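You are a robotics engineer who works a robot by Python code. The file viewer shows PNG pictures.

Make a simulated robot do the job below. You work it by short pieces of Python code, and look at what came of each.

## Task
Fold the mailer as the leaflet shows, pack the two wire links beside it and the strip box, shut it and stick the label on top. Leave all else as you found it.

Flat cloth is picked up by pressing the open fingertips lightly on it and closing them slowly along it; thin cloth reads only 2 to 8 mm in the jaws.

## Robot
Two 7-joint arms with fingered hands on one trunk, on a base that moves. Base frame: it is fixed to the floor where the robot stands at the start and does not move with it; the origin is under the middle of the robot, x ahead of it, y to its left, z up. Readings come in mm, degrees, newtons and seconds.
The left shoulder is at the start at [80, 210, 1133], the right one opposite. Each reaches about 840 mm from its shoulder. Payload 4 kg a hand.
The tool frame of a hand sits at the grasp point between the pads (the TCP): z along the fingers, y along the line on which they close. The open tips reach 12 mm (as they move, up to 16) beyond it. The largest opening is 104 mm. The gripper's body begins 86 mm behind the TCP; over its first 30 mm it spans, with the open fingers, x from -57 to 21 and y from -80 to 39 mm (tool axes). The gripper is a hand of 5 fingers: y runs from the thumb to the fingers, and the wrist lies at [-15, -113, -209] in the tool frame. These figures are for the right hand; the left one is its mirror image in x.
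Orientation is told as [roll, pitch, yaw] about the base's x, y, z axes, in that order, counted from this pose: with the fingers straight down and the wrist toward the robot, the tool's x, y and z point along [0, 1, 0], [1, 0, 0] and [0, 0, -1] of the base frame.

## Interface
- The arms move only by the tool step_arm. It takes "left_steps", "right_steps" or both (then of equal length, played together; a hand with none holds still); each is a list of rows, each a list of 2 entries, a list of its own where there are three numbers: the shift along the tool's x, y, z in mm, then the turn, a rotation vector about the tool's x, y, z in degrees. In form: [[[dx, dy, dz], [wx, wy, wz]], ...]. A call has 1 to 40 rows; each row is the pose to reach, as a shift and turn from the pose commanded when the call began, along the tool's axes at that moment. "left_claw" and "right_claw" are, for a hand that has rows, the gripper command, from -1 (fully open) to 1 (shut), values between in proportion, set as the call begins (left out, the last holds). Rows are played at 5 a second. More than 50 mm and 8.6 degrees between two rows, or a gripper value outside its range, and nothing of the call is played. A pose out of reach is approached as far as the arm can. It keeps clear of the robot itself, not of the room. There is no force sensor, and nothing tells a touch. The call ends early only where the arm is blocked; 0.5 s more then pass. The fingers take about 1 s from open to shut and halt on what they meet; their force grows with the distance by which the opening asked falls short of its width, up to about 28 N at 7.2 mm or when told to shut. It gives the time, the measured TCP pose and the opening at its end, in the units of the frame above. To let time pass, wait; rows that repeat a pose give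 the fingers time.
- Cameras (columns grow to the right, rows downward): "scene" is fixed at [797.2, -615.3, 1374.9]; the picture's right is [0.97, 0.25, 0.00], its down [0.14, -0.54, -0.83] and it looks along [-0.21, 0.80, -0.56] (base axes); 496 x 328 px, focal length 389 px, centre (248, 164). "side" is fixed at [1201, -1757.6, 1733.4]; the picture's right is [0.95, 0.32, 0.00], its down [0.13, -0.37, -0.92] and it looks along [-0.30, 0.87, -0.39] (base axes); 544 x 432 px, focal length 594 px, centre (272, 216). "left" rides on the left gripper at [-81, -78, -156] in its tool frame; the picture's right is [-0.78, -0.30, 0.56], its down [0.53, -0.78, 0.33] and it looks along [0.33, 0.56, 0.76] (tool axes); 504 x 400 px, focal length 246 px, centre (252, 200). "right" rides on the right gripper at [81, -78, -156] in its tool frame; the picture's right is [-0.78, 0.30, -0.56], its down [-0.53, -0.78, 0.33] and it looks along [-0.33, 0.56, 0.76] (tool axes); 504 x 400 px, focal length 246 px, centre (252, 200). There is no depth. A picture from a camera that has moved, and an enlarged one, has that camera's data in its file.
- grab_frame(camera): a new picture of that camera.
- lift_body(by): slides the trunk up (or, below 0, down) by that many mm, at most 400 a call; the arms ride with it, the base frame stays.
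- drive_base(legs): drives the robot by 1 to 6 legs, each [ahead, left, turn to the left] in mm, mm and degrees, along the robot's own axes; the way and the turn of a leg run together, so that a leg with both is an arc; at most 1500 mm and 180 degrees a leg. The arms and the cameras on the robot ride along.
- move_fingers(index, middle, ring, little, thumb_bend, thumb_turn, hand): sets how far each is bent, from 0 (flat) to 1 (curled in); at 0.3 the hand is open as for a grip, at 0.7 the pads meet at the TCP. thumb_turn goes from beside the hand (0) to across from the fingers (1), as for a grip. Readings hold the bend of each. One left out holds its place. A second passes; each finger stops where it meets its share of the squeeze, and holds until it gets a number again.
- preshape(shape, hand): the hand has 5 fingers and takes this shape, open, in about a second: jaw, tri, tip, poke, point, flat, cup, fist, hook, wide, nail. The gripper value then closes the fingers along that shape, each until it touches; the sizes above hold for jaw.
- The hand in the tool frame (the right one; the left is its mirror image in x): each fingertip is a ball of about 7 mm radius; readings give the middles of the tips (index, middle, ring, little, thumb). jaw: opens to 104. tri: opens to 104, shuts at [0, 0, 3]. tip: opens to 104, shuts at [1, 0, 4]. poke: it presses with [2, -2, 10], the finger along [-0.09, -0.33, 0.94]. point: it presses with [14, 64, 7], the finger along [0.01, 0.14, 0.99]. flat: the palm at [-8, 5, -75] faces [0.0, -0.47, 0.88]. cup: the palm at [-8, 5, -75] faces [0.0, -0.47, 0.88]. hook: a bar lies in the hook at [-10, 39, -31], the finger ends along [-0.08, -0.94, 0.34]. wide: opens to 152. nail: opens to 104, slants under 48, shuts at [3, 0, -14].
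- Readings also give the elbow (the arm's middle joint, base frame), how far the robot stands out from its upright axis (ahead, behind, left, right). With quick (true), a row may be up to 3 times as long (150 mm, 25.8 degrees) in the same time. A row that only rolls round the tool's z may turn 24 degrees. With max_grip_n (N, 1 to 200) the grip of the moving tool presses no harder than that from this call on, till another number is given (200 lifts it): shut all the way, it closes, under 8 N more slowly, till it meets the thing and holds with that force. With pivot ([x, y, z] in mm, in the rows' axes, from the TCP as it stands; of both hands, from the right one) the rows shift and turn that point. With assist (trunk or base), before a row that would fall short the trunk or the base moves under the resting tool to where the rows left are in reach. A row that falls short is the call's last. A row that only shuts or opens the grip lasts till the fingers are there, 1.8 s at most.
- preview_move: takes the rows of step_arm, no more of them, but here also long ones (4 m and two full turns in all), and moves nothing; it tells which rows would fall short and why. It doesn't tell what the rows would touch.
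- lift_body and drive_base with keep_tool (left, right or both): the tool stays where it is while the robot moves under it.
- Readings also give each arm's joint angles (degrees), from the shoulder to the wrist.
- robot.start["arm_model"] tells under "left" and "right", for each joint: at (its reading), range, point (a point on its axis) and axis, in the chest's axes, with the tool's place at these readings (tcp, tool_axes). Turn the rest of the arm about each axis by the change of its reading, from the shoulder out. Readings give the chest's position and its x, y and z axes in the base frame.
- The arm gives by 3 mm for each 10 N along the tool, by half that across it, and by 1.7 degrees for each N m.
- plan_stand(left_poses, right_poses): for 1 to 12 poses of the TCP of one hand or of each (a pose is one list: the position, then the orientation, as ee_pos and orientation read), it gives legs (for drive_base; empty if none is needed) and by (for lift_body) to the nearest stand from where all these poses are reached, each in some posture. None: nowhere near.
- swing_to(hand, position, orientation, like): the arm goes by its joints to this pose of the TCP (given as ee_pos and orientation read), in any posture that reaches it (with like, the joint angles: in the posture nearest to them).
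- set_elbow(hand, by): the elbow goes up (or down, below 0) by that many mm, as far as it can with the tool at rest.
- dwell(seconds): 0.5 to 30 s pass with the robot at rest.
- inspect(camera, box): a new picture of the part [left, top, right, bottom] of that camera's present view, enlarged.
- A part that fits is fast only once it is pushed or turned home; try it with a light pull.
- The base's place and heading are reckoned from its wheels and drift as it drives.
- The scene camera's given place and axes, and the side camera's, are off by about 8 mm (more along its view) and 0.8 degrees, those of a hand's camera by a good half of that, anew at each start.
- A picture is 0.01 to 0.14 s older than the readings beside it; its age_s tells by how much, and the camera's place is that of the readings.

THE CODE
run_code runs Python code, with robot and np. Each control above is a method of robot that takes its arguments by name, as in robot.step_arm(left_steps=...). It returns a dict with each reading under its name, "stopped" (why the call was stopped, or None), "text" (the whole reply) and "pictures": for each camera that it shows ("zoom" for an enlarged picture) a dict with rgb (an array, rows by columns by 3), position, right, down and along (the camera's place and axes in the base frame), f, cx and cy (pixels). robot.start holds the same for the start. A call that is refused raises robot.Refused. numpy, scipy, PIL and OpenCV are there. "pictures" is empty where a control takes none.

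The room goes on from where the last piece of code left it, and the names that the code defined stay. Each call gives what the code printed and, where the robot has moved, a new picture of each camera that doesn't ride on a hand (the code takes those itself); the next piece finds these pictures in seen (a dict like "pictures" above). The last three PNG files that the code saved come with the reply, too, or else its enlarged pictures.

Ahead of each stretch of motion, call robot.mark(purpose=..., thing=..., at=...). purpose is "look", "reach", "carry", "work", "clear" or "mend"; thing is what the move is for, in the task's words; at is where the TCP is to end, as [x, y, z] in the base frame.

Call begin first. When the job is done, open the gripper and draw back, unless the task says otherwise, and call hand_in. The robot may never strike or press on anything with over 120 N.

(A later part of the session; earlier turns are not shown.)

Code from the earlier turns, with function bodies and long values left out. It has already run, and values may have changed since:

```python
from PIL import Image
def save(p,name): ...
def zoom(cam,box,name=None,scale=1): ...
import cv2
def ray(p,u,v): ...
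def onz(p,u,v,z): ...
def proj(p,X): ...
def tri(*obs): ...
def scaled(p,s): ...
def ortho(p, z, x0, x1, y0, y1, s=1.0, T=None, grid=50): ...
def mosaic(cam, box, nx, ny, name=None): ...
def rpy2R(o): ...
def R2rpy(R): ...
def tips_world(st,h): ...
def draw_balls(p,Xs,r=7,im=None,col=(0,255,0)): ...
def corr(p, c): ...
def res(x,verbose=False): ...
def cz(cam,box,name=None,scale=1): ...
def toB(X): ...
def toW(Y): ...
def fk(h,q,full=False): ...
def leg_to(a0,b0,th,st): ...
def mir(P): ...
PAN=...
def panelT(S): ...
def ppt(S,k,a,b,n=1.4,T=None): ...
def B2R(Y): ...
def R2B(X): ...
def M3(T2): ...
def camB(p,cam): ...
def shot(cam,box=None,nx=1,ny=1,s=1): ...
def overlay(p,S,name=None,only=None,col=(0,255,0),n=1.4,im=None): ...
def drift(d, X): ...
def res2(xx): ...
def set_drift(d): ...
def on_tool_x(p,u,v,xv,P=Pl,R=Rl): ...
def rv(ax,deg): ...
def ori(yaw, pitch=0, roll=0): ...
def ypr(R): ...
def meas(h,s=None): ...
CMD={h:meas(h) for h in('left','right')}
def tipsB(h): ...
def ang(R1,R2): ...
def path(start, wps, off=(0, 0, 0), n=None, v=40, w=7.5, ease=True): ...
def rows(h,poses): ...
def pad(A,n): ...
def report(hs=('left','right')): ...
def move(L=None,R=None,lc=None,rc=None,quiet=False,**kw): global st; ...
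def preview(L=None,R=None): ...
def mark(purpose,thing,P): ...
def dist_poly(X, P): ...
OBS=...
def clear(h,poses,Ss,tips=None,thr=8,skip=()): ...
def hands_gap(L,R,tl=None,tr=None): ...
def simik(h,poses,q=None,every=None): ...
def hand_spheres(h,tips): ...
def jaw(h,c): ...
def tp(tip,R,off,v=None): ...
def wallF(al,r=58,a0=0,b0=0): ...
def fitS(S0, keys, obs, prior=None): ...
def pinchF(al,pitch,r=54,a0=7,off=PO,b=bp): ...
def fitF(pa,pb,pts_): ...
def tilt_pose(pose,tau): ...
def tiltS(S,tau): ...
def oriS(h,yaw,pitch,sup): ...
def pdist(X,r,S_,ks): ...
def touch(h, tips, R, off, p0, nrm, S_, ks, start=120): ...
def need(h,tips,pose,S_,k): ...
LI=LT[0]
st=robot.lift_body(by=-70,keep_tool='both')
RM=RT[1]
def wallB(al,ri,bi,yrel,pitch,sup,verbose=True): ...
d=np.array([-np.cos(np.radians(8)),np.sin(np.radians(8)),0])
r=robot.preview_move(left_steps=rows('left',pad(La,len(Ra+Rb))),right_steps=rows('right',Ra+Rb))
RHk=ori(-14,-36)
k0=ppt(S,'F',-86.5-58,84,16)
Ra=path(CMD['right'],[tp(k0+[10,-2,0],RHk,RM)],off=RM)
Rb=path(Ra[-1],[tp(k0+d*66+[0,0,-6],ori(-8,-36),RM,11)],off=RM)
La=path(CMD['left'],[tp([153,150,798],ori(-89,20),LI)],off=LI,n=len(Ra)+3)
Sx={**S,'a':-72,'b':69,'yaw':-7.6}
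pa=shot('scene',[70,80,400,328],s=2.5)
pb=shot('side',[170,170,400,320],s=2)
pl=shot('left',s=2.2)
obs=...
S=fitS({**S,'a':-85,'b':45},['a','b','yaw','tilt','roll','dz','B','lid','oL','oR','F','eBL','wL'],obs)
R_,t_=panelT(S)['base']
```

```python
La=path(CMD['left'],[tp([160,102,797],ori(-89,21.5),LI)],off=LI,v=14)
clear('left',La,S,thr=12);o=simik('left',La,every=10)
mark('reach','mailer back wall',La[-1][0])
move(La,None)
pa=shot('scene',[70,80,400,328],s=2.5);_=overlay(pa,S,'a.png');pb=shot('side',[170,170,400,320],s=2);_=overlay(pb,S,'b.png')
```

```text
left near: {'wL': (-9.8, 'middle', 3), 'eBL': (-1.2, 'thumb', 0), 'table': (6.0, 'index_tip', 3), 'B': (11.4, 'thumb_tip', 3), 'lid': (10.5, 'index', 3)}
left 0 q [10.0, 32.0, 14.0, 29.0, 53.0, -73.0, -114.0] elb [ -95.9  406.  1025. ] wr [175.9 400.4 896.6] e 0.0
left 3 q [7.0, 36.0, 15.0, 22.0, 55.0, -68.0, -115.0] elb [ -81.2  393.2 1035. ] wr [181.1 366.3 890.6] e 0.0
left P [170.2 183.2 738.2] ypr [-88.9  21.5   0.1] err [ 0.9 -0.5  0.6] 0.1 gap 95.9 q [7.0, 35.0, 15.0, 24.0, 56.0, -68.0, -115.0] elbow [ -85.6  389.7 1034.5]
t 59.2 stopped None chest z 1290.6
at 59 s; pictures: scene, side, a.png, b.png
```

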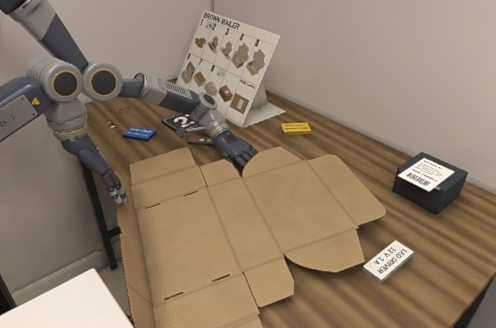

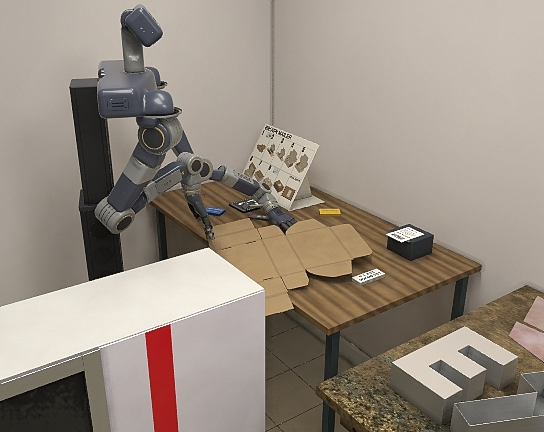

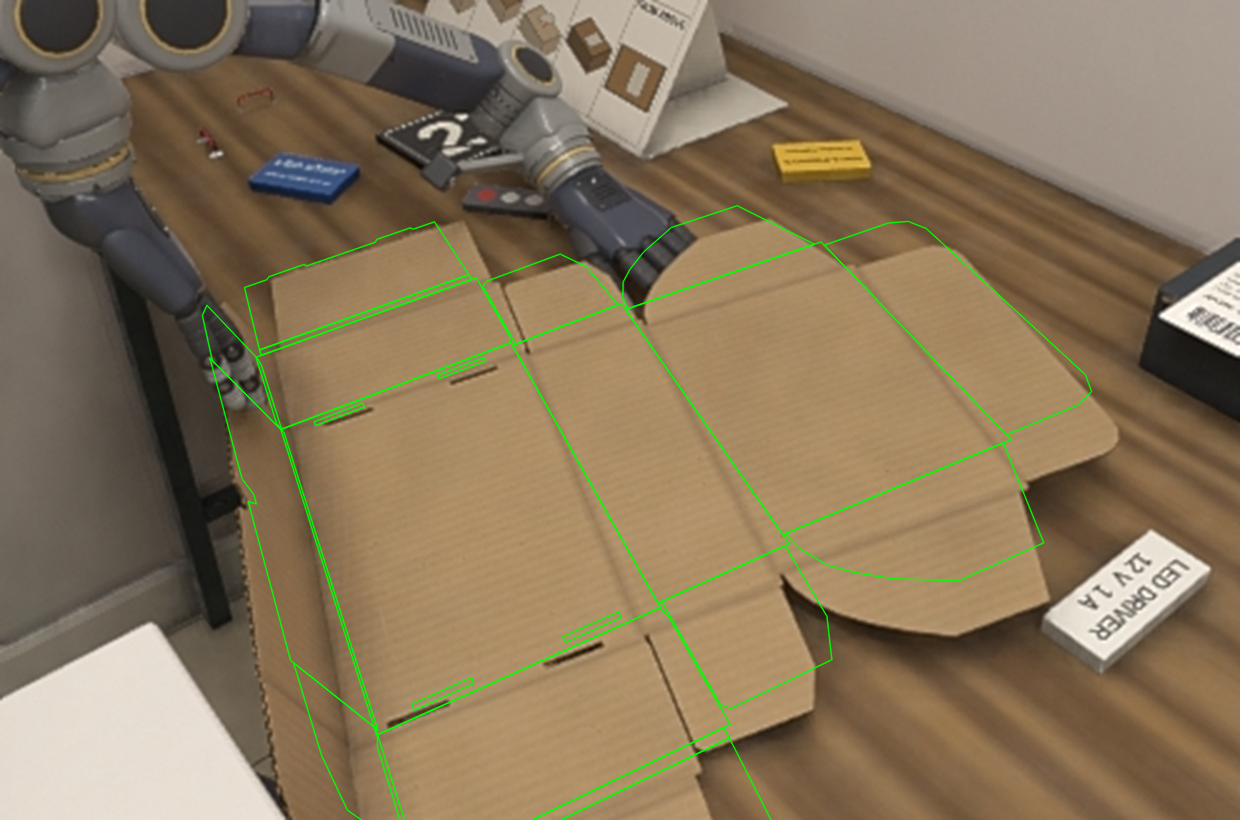

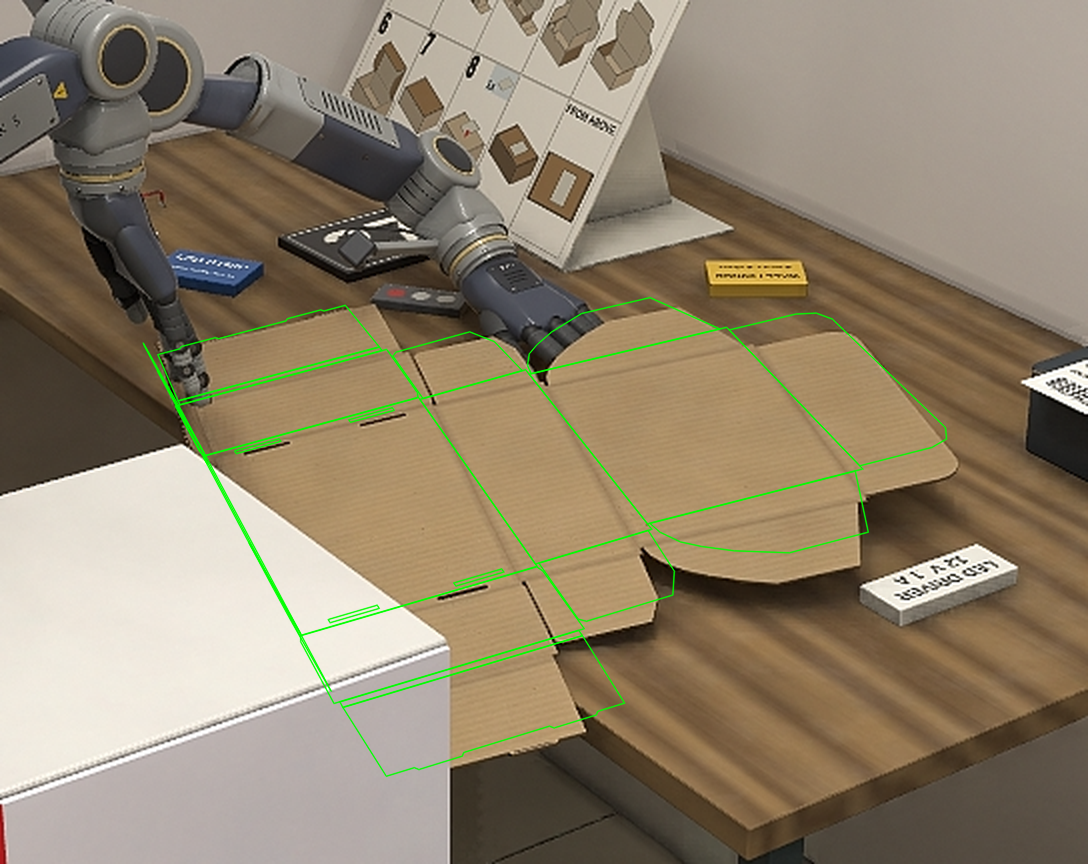

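```python
obs=[(pa,'base',28,-126.4,545,664),(pa,'base',63.5,-126.4,601,645),(pa,'base',-63.5,-126.4,389,724),(pa,'base',-28,-126.4,448,703),(pa,'base',28,126.4,450,382),(pa,'base',63.5,126.4,496,368),(pa,'base',-63.5,126.4,325,424),(pa,'base',-28,126.4,372,409),
(pb,'base',28,-126.4,438,598),(pb,'base',63.5,-126.4,486,588),(pb,'base',28,126.4,360,424),(pb,'base',63.5,126.4,405,415),(pb,'base',-63.5,126.4,244,453),
(pa,'wR',308.3,-200.4,1049,599),(pb,'wR',308.3,-200.4,860,564),(pa,'wL',308.3,200,771,218),(pb,'wL',308.3,200,674,308),(pa,'iL',80.6,313,466,221),(pb,'iL',80.6,313,374,304),(pa,'iL',-81,312,270,281),(pb,'iR',80.3,-313,585,732),
(pa,'eBR',156,-212,813,709),(pb,'eBR',156,-212,654,621),(pa,'lid',342,-122,1029,488),(pb,'lid',342,-122,867,500),(pa,'F',-174,-130,270,690,0)]
S=fitS({**S,'a':-85,'b':45},['a','b','yaw','tilt','roll','dz','B','lid','F','wL'],obs)
_=overlay(pa,S,'a.png')
clear('left',[meas('left')],S,thr=30);clear('right',[meas('right')],S,thr=30)
R_,t_=panelT(S)['base'];print((tipsB('left')-t_)@R_);print((tipsB('right')-t_)@R_)
def topview(S_,name,hands=True,extra=[],x0=-450,x1=520,y0=-420,y1=720,s=1.0):
    im=np.full((int((x1-x0)*s),int((y1-y0)*s),3),255,np.uint8);f=lambda X:np.int32(np.stack([(y1-np.array(X)[...,1])*s,(x1-np.array(X)[...,0])*s],-1))
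    for k,(lo,hi) in OBS.items(): cv2.rectangle(im,tuple(f(lo).tolist()),tuple(f(hi).tolist()),(120,120,120),1)
    T=panelT(S_)
    for k,v in PAN.items(): cv2.polylines(im,[f([ppt(S_,k,a,b,0,T) for a,b in v[3]])],True,(200,100,0),1)
    for h,pose,tips in ([(h,meas(h),st[h+'_fingertips']) for h in('left','right')] if hands else [])+extra:
        nm,C,r=hand_spheres(h,tips)
        for c,rr in zip(pose[0]+C@pose[1].T,r): cv2.circle(im,tuple(f(c).tolist()),int(rr*s),(0,0,255) if h=='left' else (0,160,0),1)
    Image.fromarray(im).save(name)
topview(S,'b.png')
```

```text
{'a': -88.7, 'b': 52.9, 'yaw': -21.0, 'F': 78.6, 'dz': 3.6, 'roll': 3.4, 'tilt': 8.6, 'B': -0.5, 'lid': -2.5, 'oL': -0.3, 'oR': 0.8, 'eBL': -0.1, 'wL': 0.5} res [2.7, 2.5, 2.4, 1.6, 1.2, 1.4, 1.4, 1.4, 1.5, 1.8, 1.0, 1.0, 0.3, 1.8, 1.2, 1.9, 5.0, 2.9, 0.7, 0.8, 1.0, 0.7, 1.7, 3.5, 2.9, 17.5]
left near: {'lid': (21.0, 'index_tip', 0), 'wL': (2.1, 'middle', 0), 'eBL': (3.4, 'thumb', 0), 'iL': (24.2, 'cam', 0), 'table': (7.7, 'little_tip', 0), 'remote': (29.9, 'cuff', 0)}
right near: {'F': (-5.3, 'index_tip', 0), 'eFL': (2.5, 'index_tip', 0)}
[[213.1 133.7 -29.7]
 [239.1 131.1 -32.9]
 [255.4 149.6 -36.3]
 [264.8 181.3 -41.1]
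 [170.4 166.5 -18.1]]
[[-100.4  120.7   84.7]
 [ -91.8   99.3   74.1]
 [ -89.9   76.8   84.5]
 [ -96.3   54.7  107.6]
 [-119.1  147.6  127.6]]
at 59 s; pictures: a.png, b.png
```

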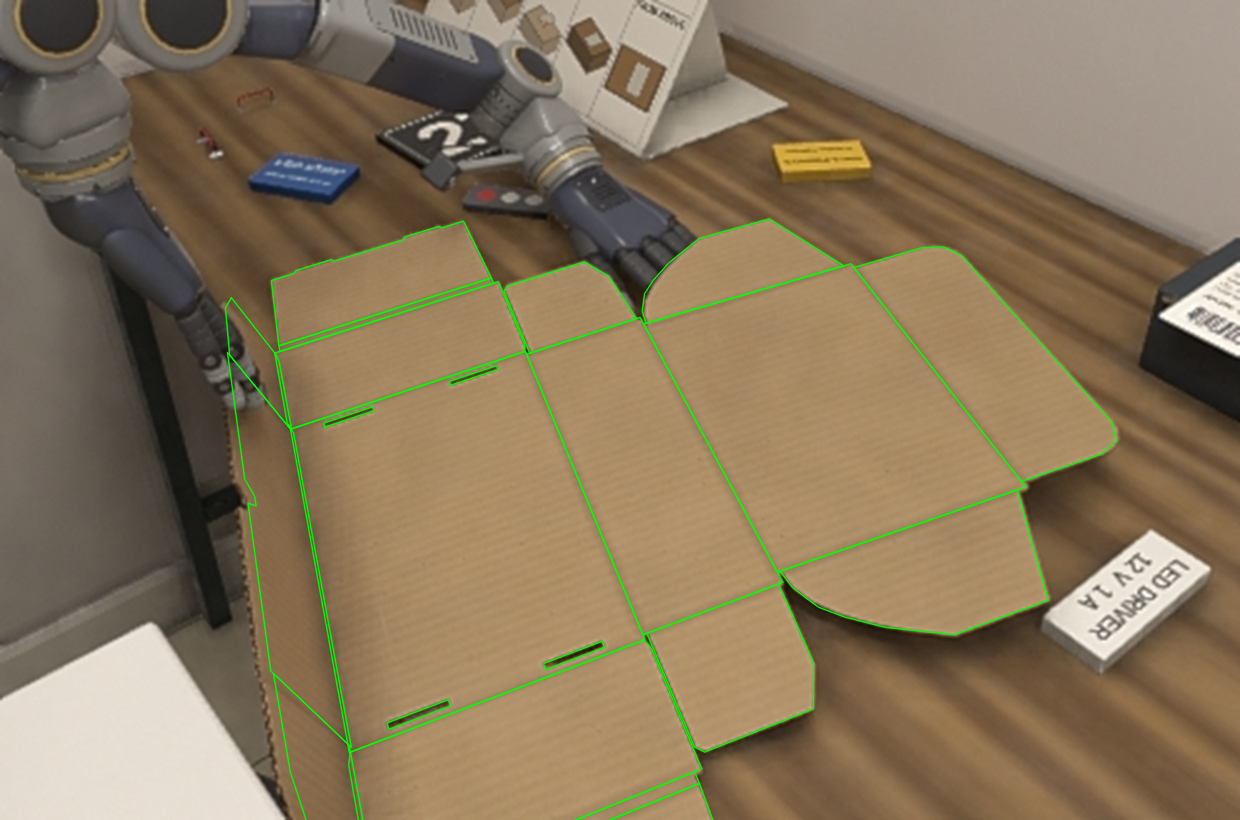

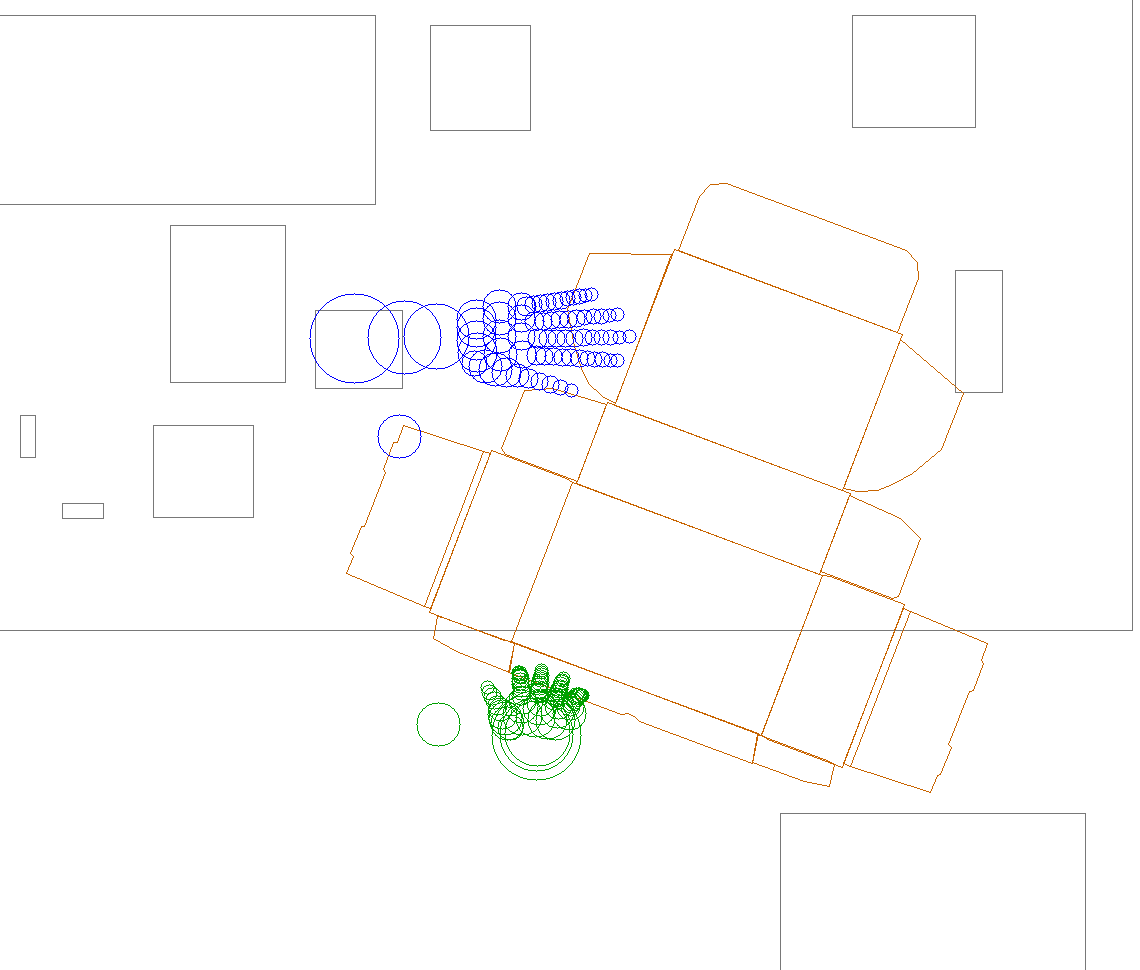

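```python
SL={'a':-87,'b':52.5,'yaw':-21,'F':87}
RH=ori(-19,-15)
h1=ppt(SL,'base',27,82,0);h1[2]=783.5;print(h1)
t0=CMD['right'][0]+CMD['right'][1]@RM
Ra=path(CMD['right'],[tp(t0+[22,-7,3],ori(-10,-34),RM,8),tp(h1+[-8,4,52],ori(-17,-20),RM,25),tp(h1+[0,0,22],RH,RM,14),tp(h1,RH,RM,6)],off=RM)
St_={**S,'F':87,'tilt':7}
print(len(Ra));clear('right',Ra[3:-4],St_,thr=12);clear('right',Ra[-1:],SL,thr=12);o=simik('right',Ra)
mark('work','mailer base',Ra[-1][0])
move(None,Ra);print(tipsB('right'))
Sx={**SL,'B':14}
pa=shot('scene',[70,80,400,328],s=2.5);_=overlay(pa,Sx,'a.png');pb=shot('side',[170,170,400,320],s=2);_=overlay(pb,Sx,'b.png');pl=shot('left',s=2.2);_=overlay(pl,Sx,'c.png')
```

```text
[-32.4 119.4 783.5]
13
right near: {'base': (6.1, 'middle_tip', 5)}
right near: {'base': (-6.8, 'middle_tip', 0), 'F': (6.0, 'thumb', 0), 'table': (-3.9, 'middle_tip', 0)}
right 0 q [29.0, -29.0, -72.0, 119.0, -29.0, -105.0, 19.0] elb [-493.2  142.4 1032. ] wr [-214.1  184.2 1135.7] e 0.0
right 3 q [32.0, -26.0, -73.0, 117.0, -29.0, -101.0, 21.0] elb [-479.4  137.5 1024.6] wr [-199.9  178.  1127.8] e 0.0
right 6 q [33.0, -23.0, -67.0, 110.0, -28.0, -85.0, 25.0] elb [-467.5  126.6 1016.7] wr [-177.7  160.8 1089.1] e 0.0
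right 9 q [28.0, -26.0, -59.0, 103.0, -32.0, -70.0, 30.0] elb [-486.7  130.8 1025. ] wr [-188.8  168.7 1039.5] e 0.0
right 12 q [27.0, -26.0, -57.0, 100.0, -32.0, -67.0, 30.0] elb [-487.   130.2 1024.9] wr [-188.8  168.7 1023.4] e 0.0
right P [-131.9  165.   792.4] ypr [-19.  -13.5  -0.1] err [-0.4  0.2  0.4] 1.5 gap 96.0 q [25.0, -27.0, -56.0, 101.0, -34.0, -65.0, 31.0] elbow [-493.5  131.3 1029.4]
t 62.3 stopped None chest z 1292.3
[[-34.7 143.6 793.9]
 [-30.  119.3 789.9]
 [-48.4 100.6 793.1]
 [-74.4  88.3 807. ]
 [-56.7 182.3 824.5]]
at 62 s; pictures: scene, side, a.png, b.png, c.png
```

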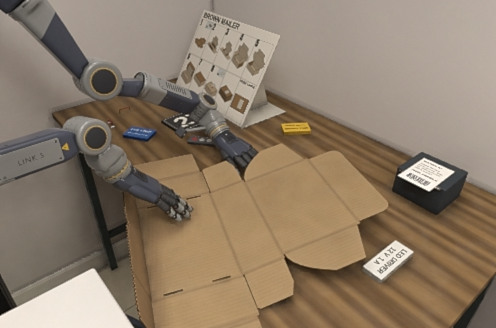

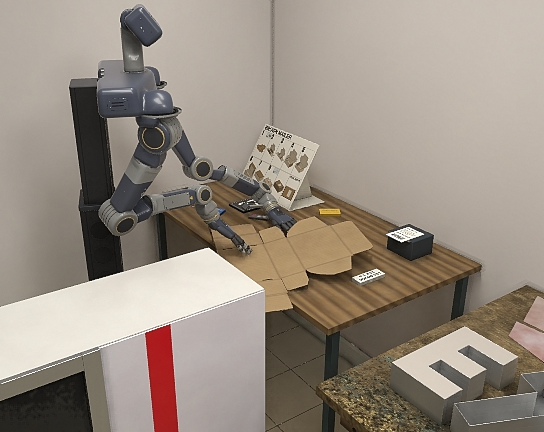

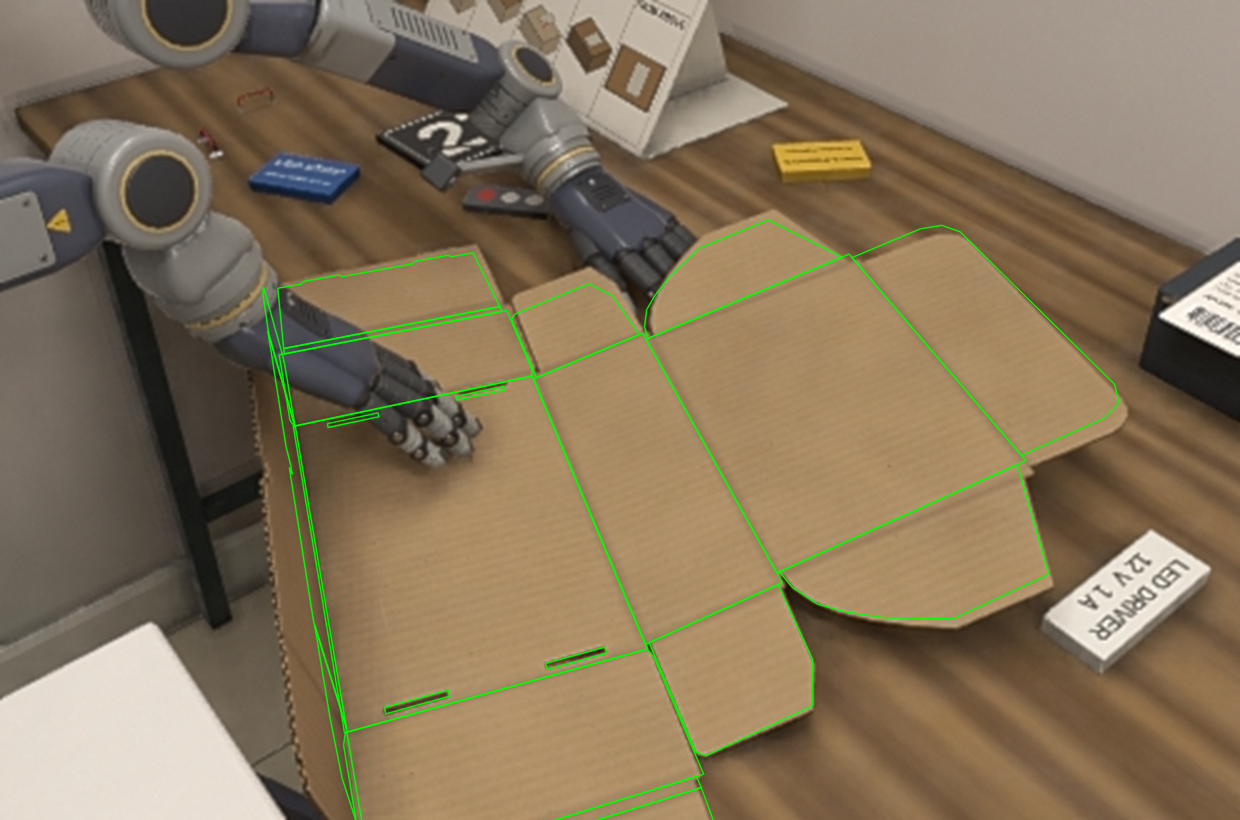

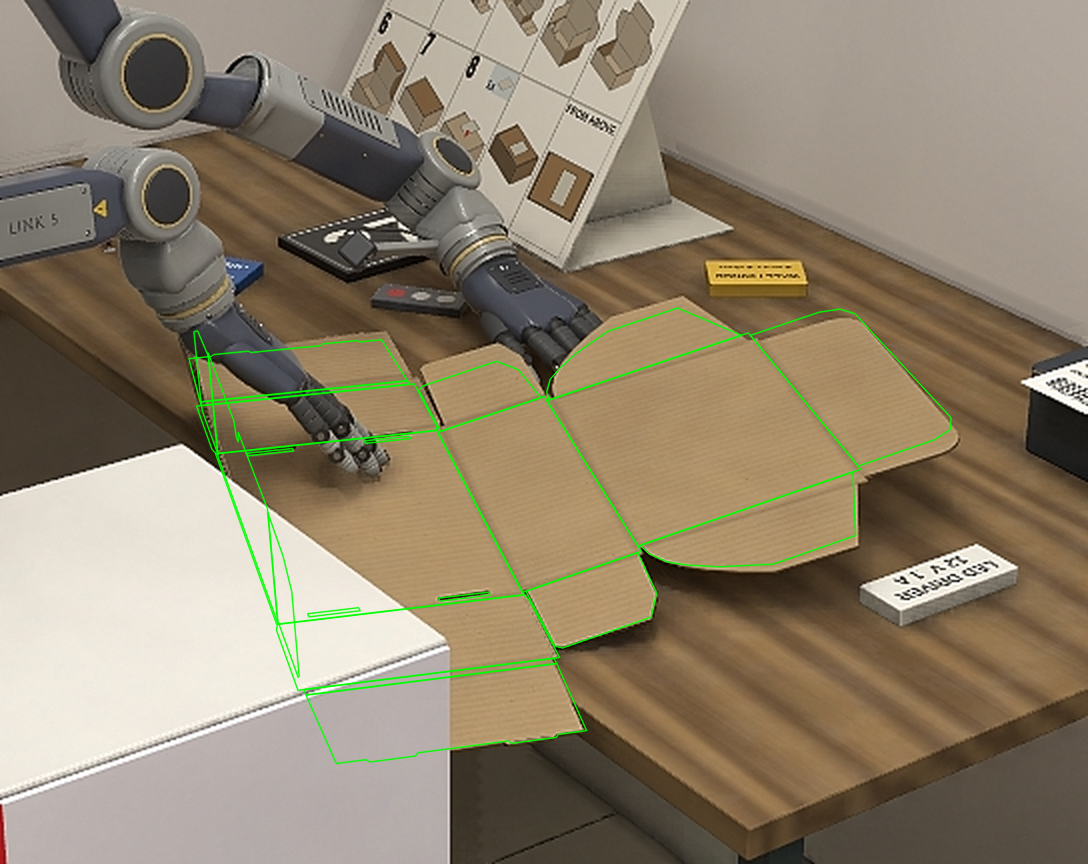

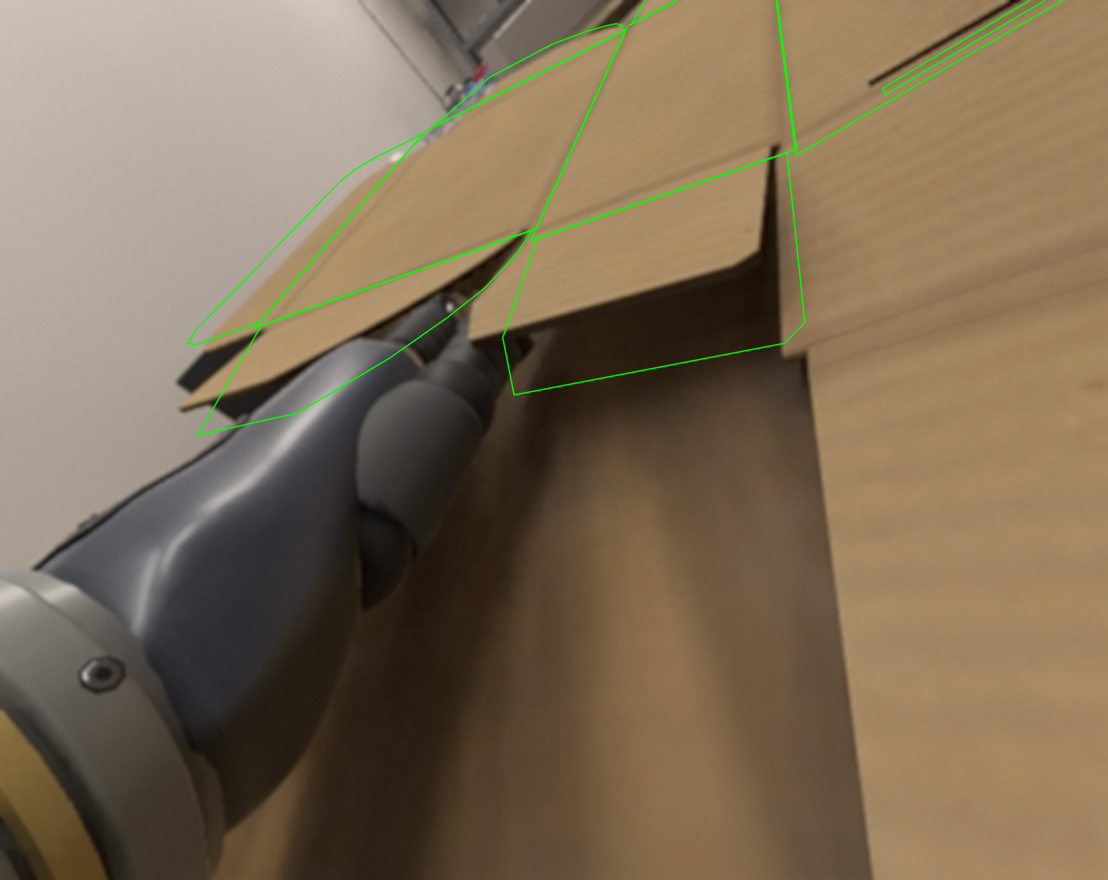

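```python
SL={'a':-86.5,'b':53,'yaw':-21,'F':85}
keys=[(24,140,100,20,20,0),(33,138,72,15,19,0),(45,128,70,12,20,0),(55,118,70,10,20,10),(65,110,68,6,20,20),(77,100,68,0,20,35),(90,92,70,-8,18,48),(105,92,72,-10,16,52)]
W=[wallB(*k) for k in keys]
Ll=path(CMD['left'],[w+(17,) for w in W],off=LI);print(len(Ll))
clear('left',Ll,SL,thr=15,skip=['B','lid','wL','eBL','tuck']);hands_gap(Ll,[CMD['right']]);o=simik('left',Ll,every=3)
r=robot.preview_move(left_steps=rows('left',Ll));print(r['text'][:200])
```

```text
24 tip [156.8  66.7 820.7] index r 137 b 122 wing 64 ear 0 reach 569 [187.2 327.  921.2]
33 tip [148.3  40.  823.3] thumb r 109 b 121 wing 20 ear 0 reach 581 [201.1 294.9 928.3]
45 tip [132.   44.1 841.8] thumb r 107 b 121 wing 12 ear 0 reach 570 [198.3 297.6 942.3]
55 tip [119.4  49.  850.5] thumb r 107 b 120 wing 8 ear 0 reach 563 [194.8 301.6 946.7]
65 tip [103.5  52.9 860.4] thumb_tip r 109 b 108 wing 4 ear 0 reach 561 [196.1 301.3 952.5]
77 tip [ 80.2  61.8 868.8] thumb_tip r 117 b 108 wing 0 ear 0 reach 560 [196.7 302.2 955. ]
90 tip [ 49.1  75.9 873.4] thumb_tip r 124 b 111 wing 0 ear 0 reach 553 [194.2 298.2 964.5]
105 tip [ 15.8  90.9 875.5] thumb_tip r 131 b 111 wing 0 ear 0 reach 524 [166.1 306.2 974.5]
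15
left near: {'table': (14.3, 'middle_tip', 0)}
hands (75.8, 'middle_tip', 'middle', 14)
left 0 q [5.0, 35.0, 14.0, 25.0, 55.0, -68.0, -112.0] elb [ -84.   387.2 1037. ] wr [184.1 352.4 905.5] e 0.0
left 3 q [0.0, 41.0, 12.0, 20.0, 54.0, -67.0, -110.0] elb [ -65.2  366.9 1053.9] wr [198.6 299.3 926.5] e 0.0
left 6 q [-1.0, 38.0, 11.0, 30.0, 52.0, -76.0, -100.0] elb [ -80.1  370.6 1042.9] wr [195.9 301.3 946. ] e 0.0
left 9 q [-0.0, 37.0, 10.0, 33.0, 50.0, -89.0, -80.0] elb [ -82.4  372.3 1041.1] wr [197.2 302.1 955.6] e 0.0
left 12 q [-1.0, 35.0, 9.0, 38.0, 48.0, -101.0, -64.0] elb [ -91.6  375.3 1035. ] wr [191.1 299.7 965.9] e 0.0
left 14 q [-2.0, 28.0, 8.0, 50.0, 48.0, -106.0, -58.0] elb [-120.9  384.  1018.9] wr [166.3 306.7 974.7] e 0.0
every row is in reach
left fingertips at the last pose, as now bent (base frame): [[551.0, 28.0, 876.0], [562.0, 30.0, 853.0], [571.0, 51.0, 843.0], [565.0, 82.0, 834.0], [516.0, 48.0, 910.0]]
at 62 s; pictures: scene, side
```

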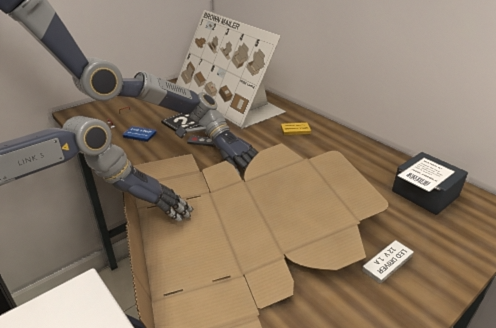

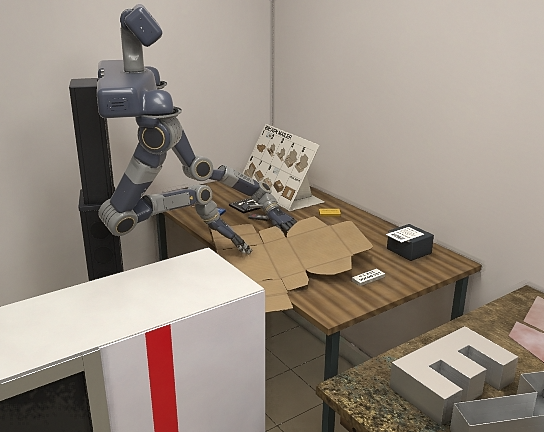

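```python
Ll=path(CMD['left'],[tp([157,75,804],ori(-92,21),LI,12)]+[w+(14,) for w in W[1:4]],off=LI)
Rh=[(CMD['right'][0]-[0,0,2.5],CMD['right'][1]),(CMD['right'][0]-[0,0,4.5],CMD['right'][1])]
mark('work','mailer back wall',Ll[-1][0])
move([CMD['left']]+Ll,Rh);print(tipsB('right'))
Sx={**SL,'B':55}
pa=shot('scene',[70,60,400,328],s=2.5);_=overlay(pa,Sx,'a.png');pb=shot('side',[170,150,400,320],s=2);_=overlay(pb,Sx,'b.png');pl=shot('left',s=2.2);_=overlay(pl,Sx,'c.png')
```

```text
left P [131.7 130.  792.1] ypr [-97.8  19.9  -9.1] err [ 0.1 -1.5 -0.5] 0.4 gap 95.9 q [-1.0, 37.0, 12.0, 31.0, 52.0, -78.0, -98.0] elbow [ -83.3  371.1 1039.8]
right P [-127.1  161.9  792.8] ypr [-19.9 -11.4  -0.3] err [ 4.4 -2.9  5.3] 3.7 gap 96.0 q [25.0, -27.0, -55.0, 101.0, -36.0, -63.0, 33.0] elbow [-495.6  133.1 1032.4]
t 64.8 stopped None chest z 1291.2
[[-30.4 139.1 797.9]
 [-27.3 113.7 793. ]
 [-44.7  96.3 797.3]
 [-71.5  84.6 811.6]
 [-52.7 178.6 827.2]]
at 65 s; pictures: scene, side, a.png, b.png, c.png
```

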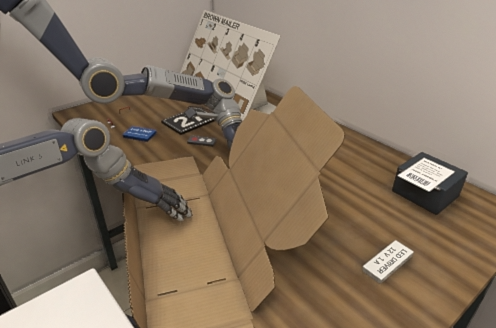

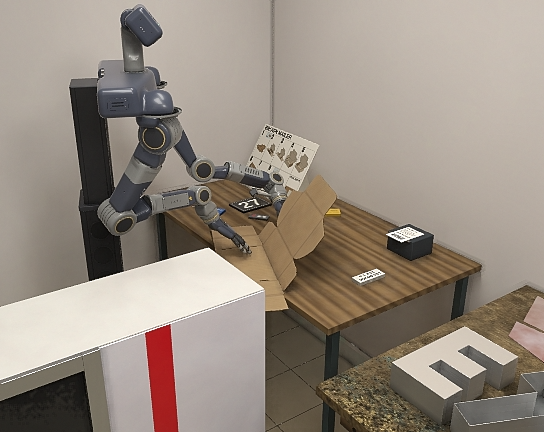

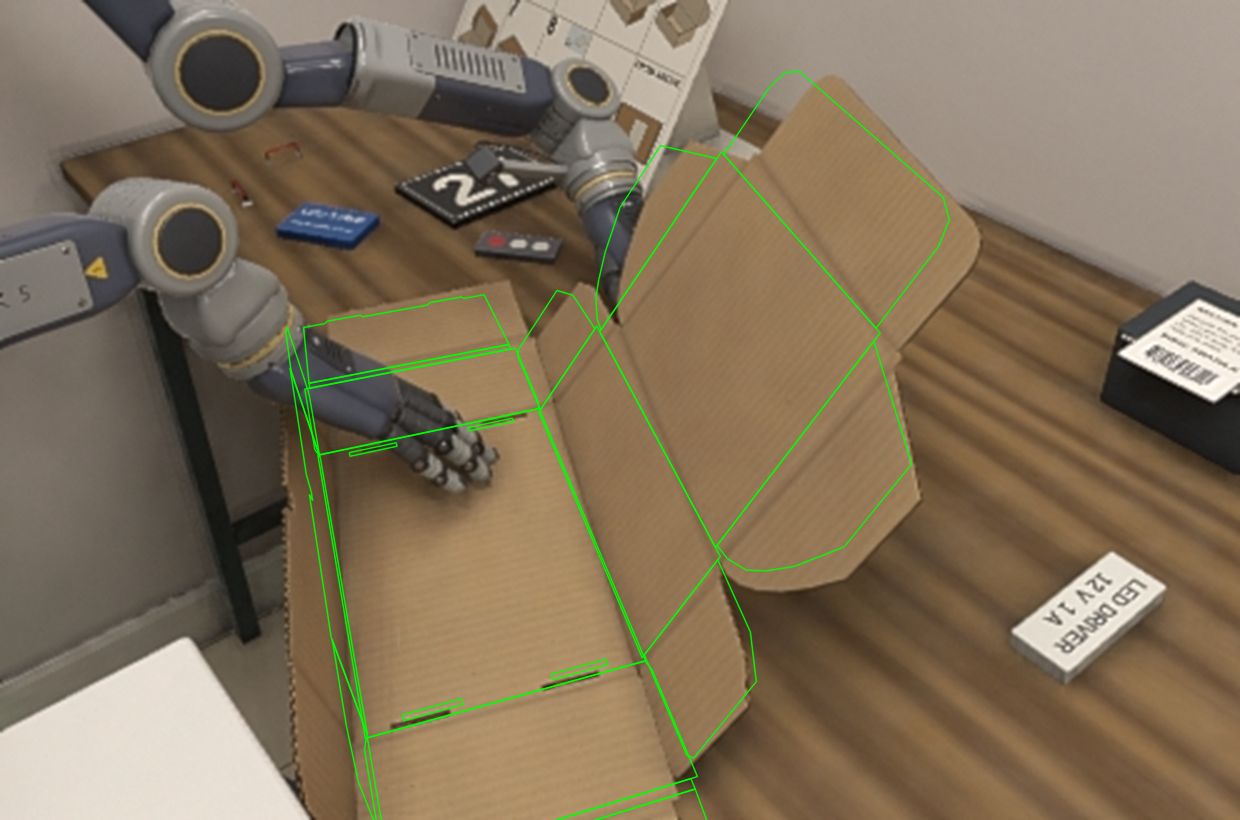

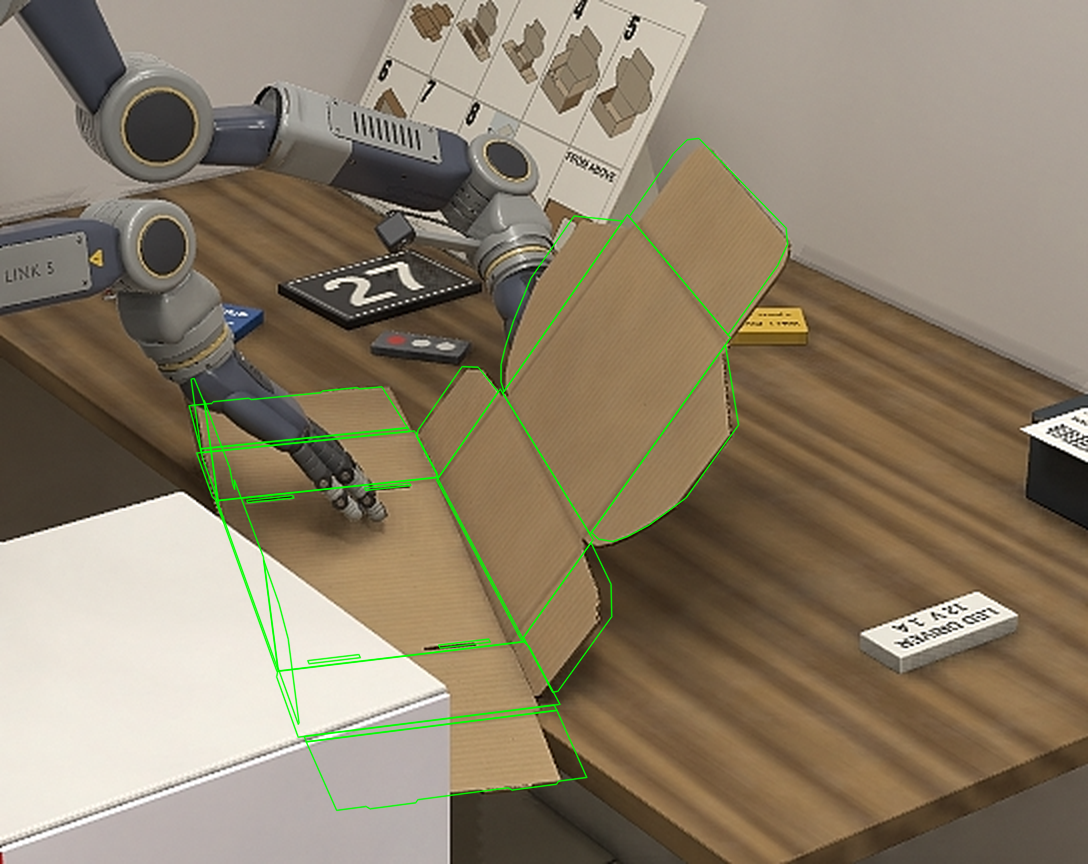

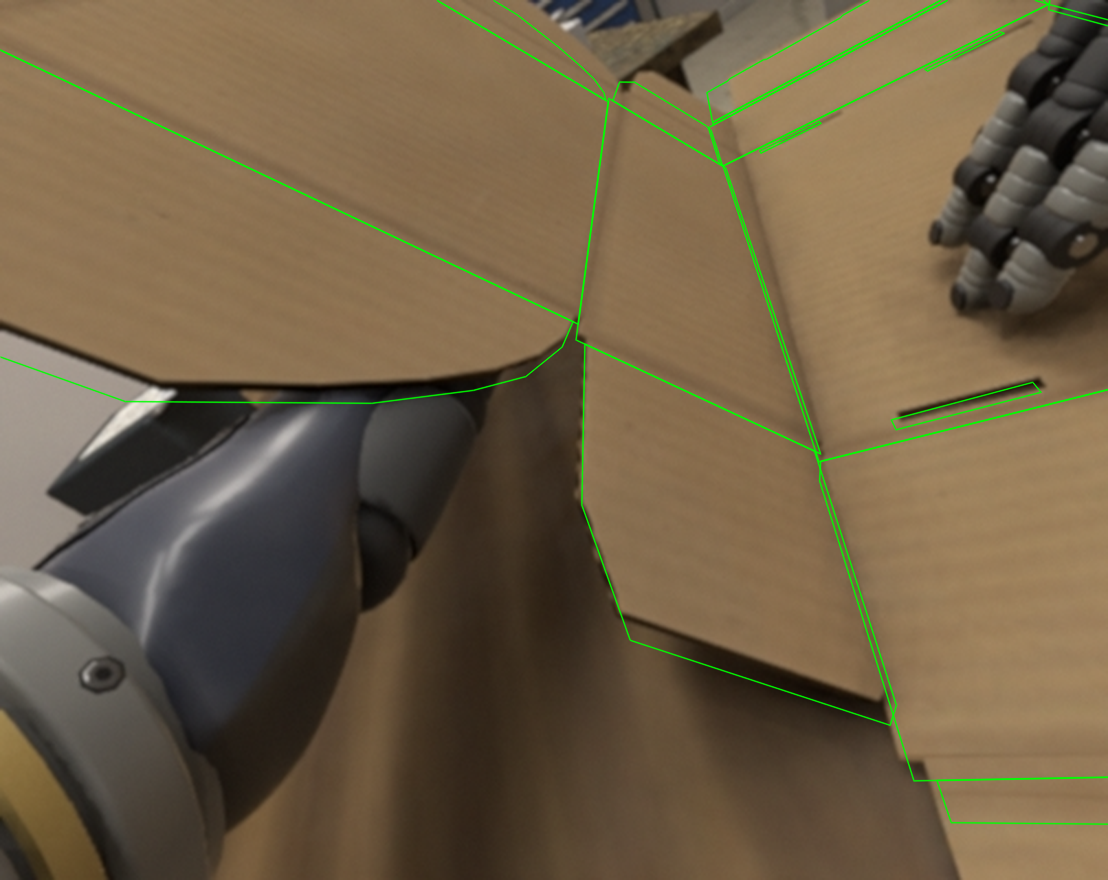

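```python
obs=[(pa,'base',28,-126.4,543,686),(pa,'base',63.5,-126.4,599,673),(pa,'base',-63.5,-126.4,391,726),(pa,'base',-28,-126.4,451,712),(pa,'base',63.5,126.4,526,414),
(pb,'base',28,-126.4,425,648),(pb,'base',63.5,-126.4,476,645),(pb,'base',63.5,126.4,410,485),(pl,'base',63.5,126.4,899,414),(pl,'base',28,126.4,1041,381),
(pa,'wR',308.3,-200.4,919,497),(pb,'wR',308.3,-200.4,731,433),(pa,'wL',308.3,200,691,144),(pb,'wL',308.3,200,578,219),(pa,'iL',80.6,313,510,281),(pb,'iL',80.6,313,389,388),(pb,'iR',80.3,-313,560,779),
(pa,'eBR',156,-212,748,705),(pb,'eBR',156,-212,598,622),(pl,'eBL',156,212,619,614),(pa,'lid',342,-122,901,356),(pa,'lid',342,122,752,162),(pa,'F',-174,-130,291,700,0)]
S=fitS({**SL,'B':55},['a','b','yaw','tilt','roll','dz','B','lid','F','wL','eBL'],obs)
SL={'a':S['a'],'b':S['b'],'yaw':S['yaw'],'F':85}
keys=[(65,110,68,7,20,20),(77,100,68,1,20,35),(90,92,70,-7,18,48),(105,92,72,-9,16,52)]
W=[wallB(*k) for k in keys]
Ll=path(CMD['left'],[w+(14,) for w in W],off=LI);o=simik('left',Ll,every=3)
mark('work','mailer back wall',Ll[-1][0])
move(Ll,None);report(['right']);print(tipsB('right'))
Sx={**SL,'B':105}
pa=shot('scene',[70,40,400,328],s=2.5);_=overlay(pa,Sx,'a.png');pb=shot('side',[170,130,400,320],s=2);_=overlay(pb,Sx,'b.png');pl=shot('left',s=2.2);_=overlay(pl,Sx,'c.png')
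```

```text
{'a': -91.9, 'b': 53.8, 'yaw': -22.7, 'F': 79.4, 'B': 50.1, 'tilt': 3.1, 'roll': 0.2, 'dz': -3.2, 'lid': -4.0, 'wL': 10.4, 'eBL': 0.3} res [4.5, 5.7, 3.3, 3.0, 16.4, 4.7, 1.7, 1.3, 2.4, 2.4, 10.7, 16.7, 23.3, 3.1, 24.8, 3.6, 7.5, 11.8, 1.5, 2.9, 5.1, 10.1, 40.8]
65 tip [ 98.6  47.8 860.1] thumb r 111 b 118 wing 4 ear 0 reach 561 [194.2 295.1 952.2]
77 tip [ 75.6  57.4 868.7] thumb_tip r 116 b 108 wing 0 ear 0 reach 560 [195.1 296.3 954.9]
90 tip [ 45.   72.4 873.4] thumb_tip r 124 b 110 wing 0 ear 0 reach 553 [192.8 292.9 964.5]
105 tip [ 12.1  88.4 875.6] thumb_tip r 131 b 111 wing 0 ear 0 reach 524 [165.  301.9 974.7]
left 0 q [-1.0, 37.0, 11.0, 33.0, 51.0, -81.0, -92.0] elb [ -83.4  370.5 1039.4] wr [194.5 298.  950.6] e 0.0
left 3 q [-1.0, 37.0, 10.0, 34.0, 49.0, -93.0, -74.0] elb [ -84.5  371.2 1038.5] wr [194.9 296.4 956.7] e 0.0
left 6 q [-2.0, 33.0, 9.0, 41.0, 48.0, -102.0, -63.0] elb [ -97.6  375.4 1030.2] wr [185.5 295.9 967.6] e 0.0
left 8 q [-3.0, 28.0, 9.0, 50.0, 48.0, -106.0, -58.0] elb [-121.3  383.1 1017.6] wr [165.1 302.3 974.8] e 0.0
left P [  2.5 184.2 844.5] ypr [-93.5   3.9 -45.6] err [-0.3 -0.7 -1. ] 0.2 gap 95.9 q [-3.0, 28.0, 9.0, 50.0, 47.0, -106.0, -58.0] elbow [-121.6  382.4 1019.4]
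t 67.4 stopped None chest z 1292.1
right P [-129.3  165.5  791.2] ypr [-19.  -12.3   0. ] err [2.2 0.6 3.7] 2.7 gap 96.0 q [25.0, -27.0, -55.0, 100.0, -35.0, -63.0, 32.0] elbow [-497.1  131.5 1031.5]
t 67.4 stopped None chest z 1292.1
[[-32.1 144.  794.8]
 [-32.  119.2 787.6]
 [-45.9 101.  794. ]
 [-72.9  87.2 807.5]
 [-54.7 182.9 824.8]]
at 67 s; pictures: scene, side, a.png, b.png, c.png
```

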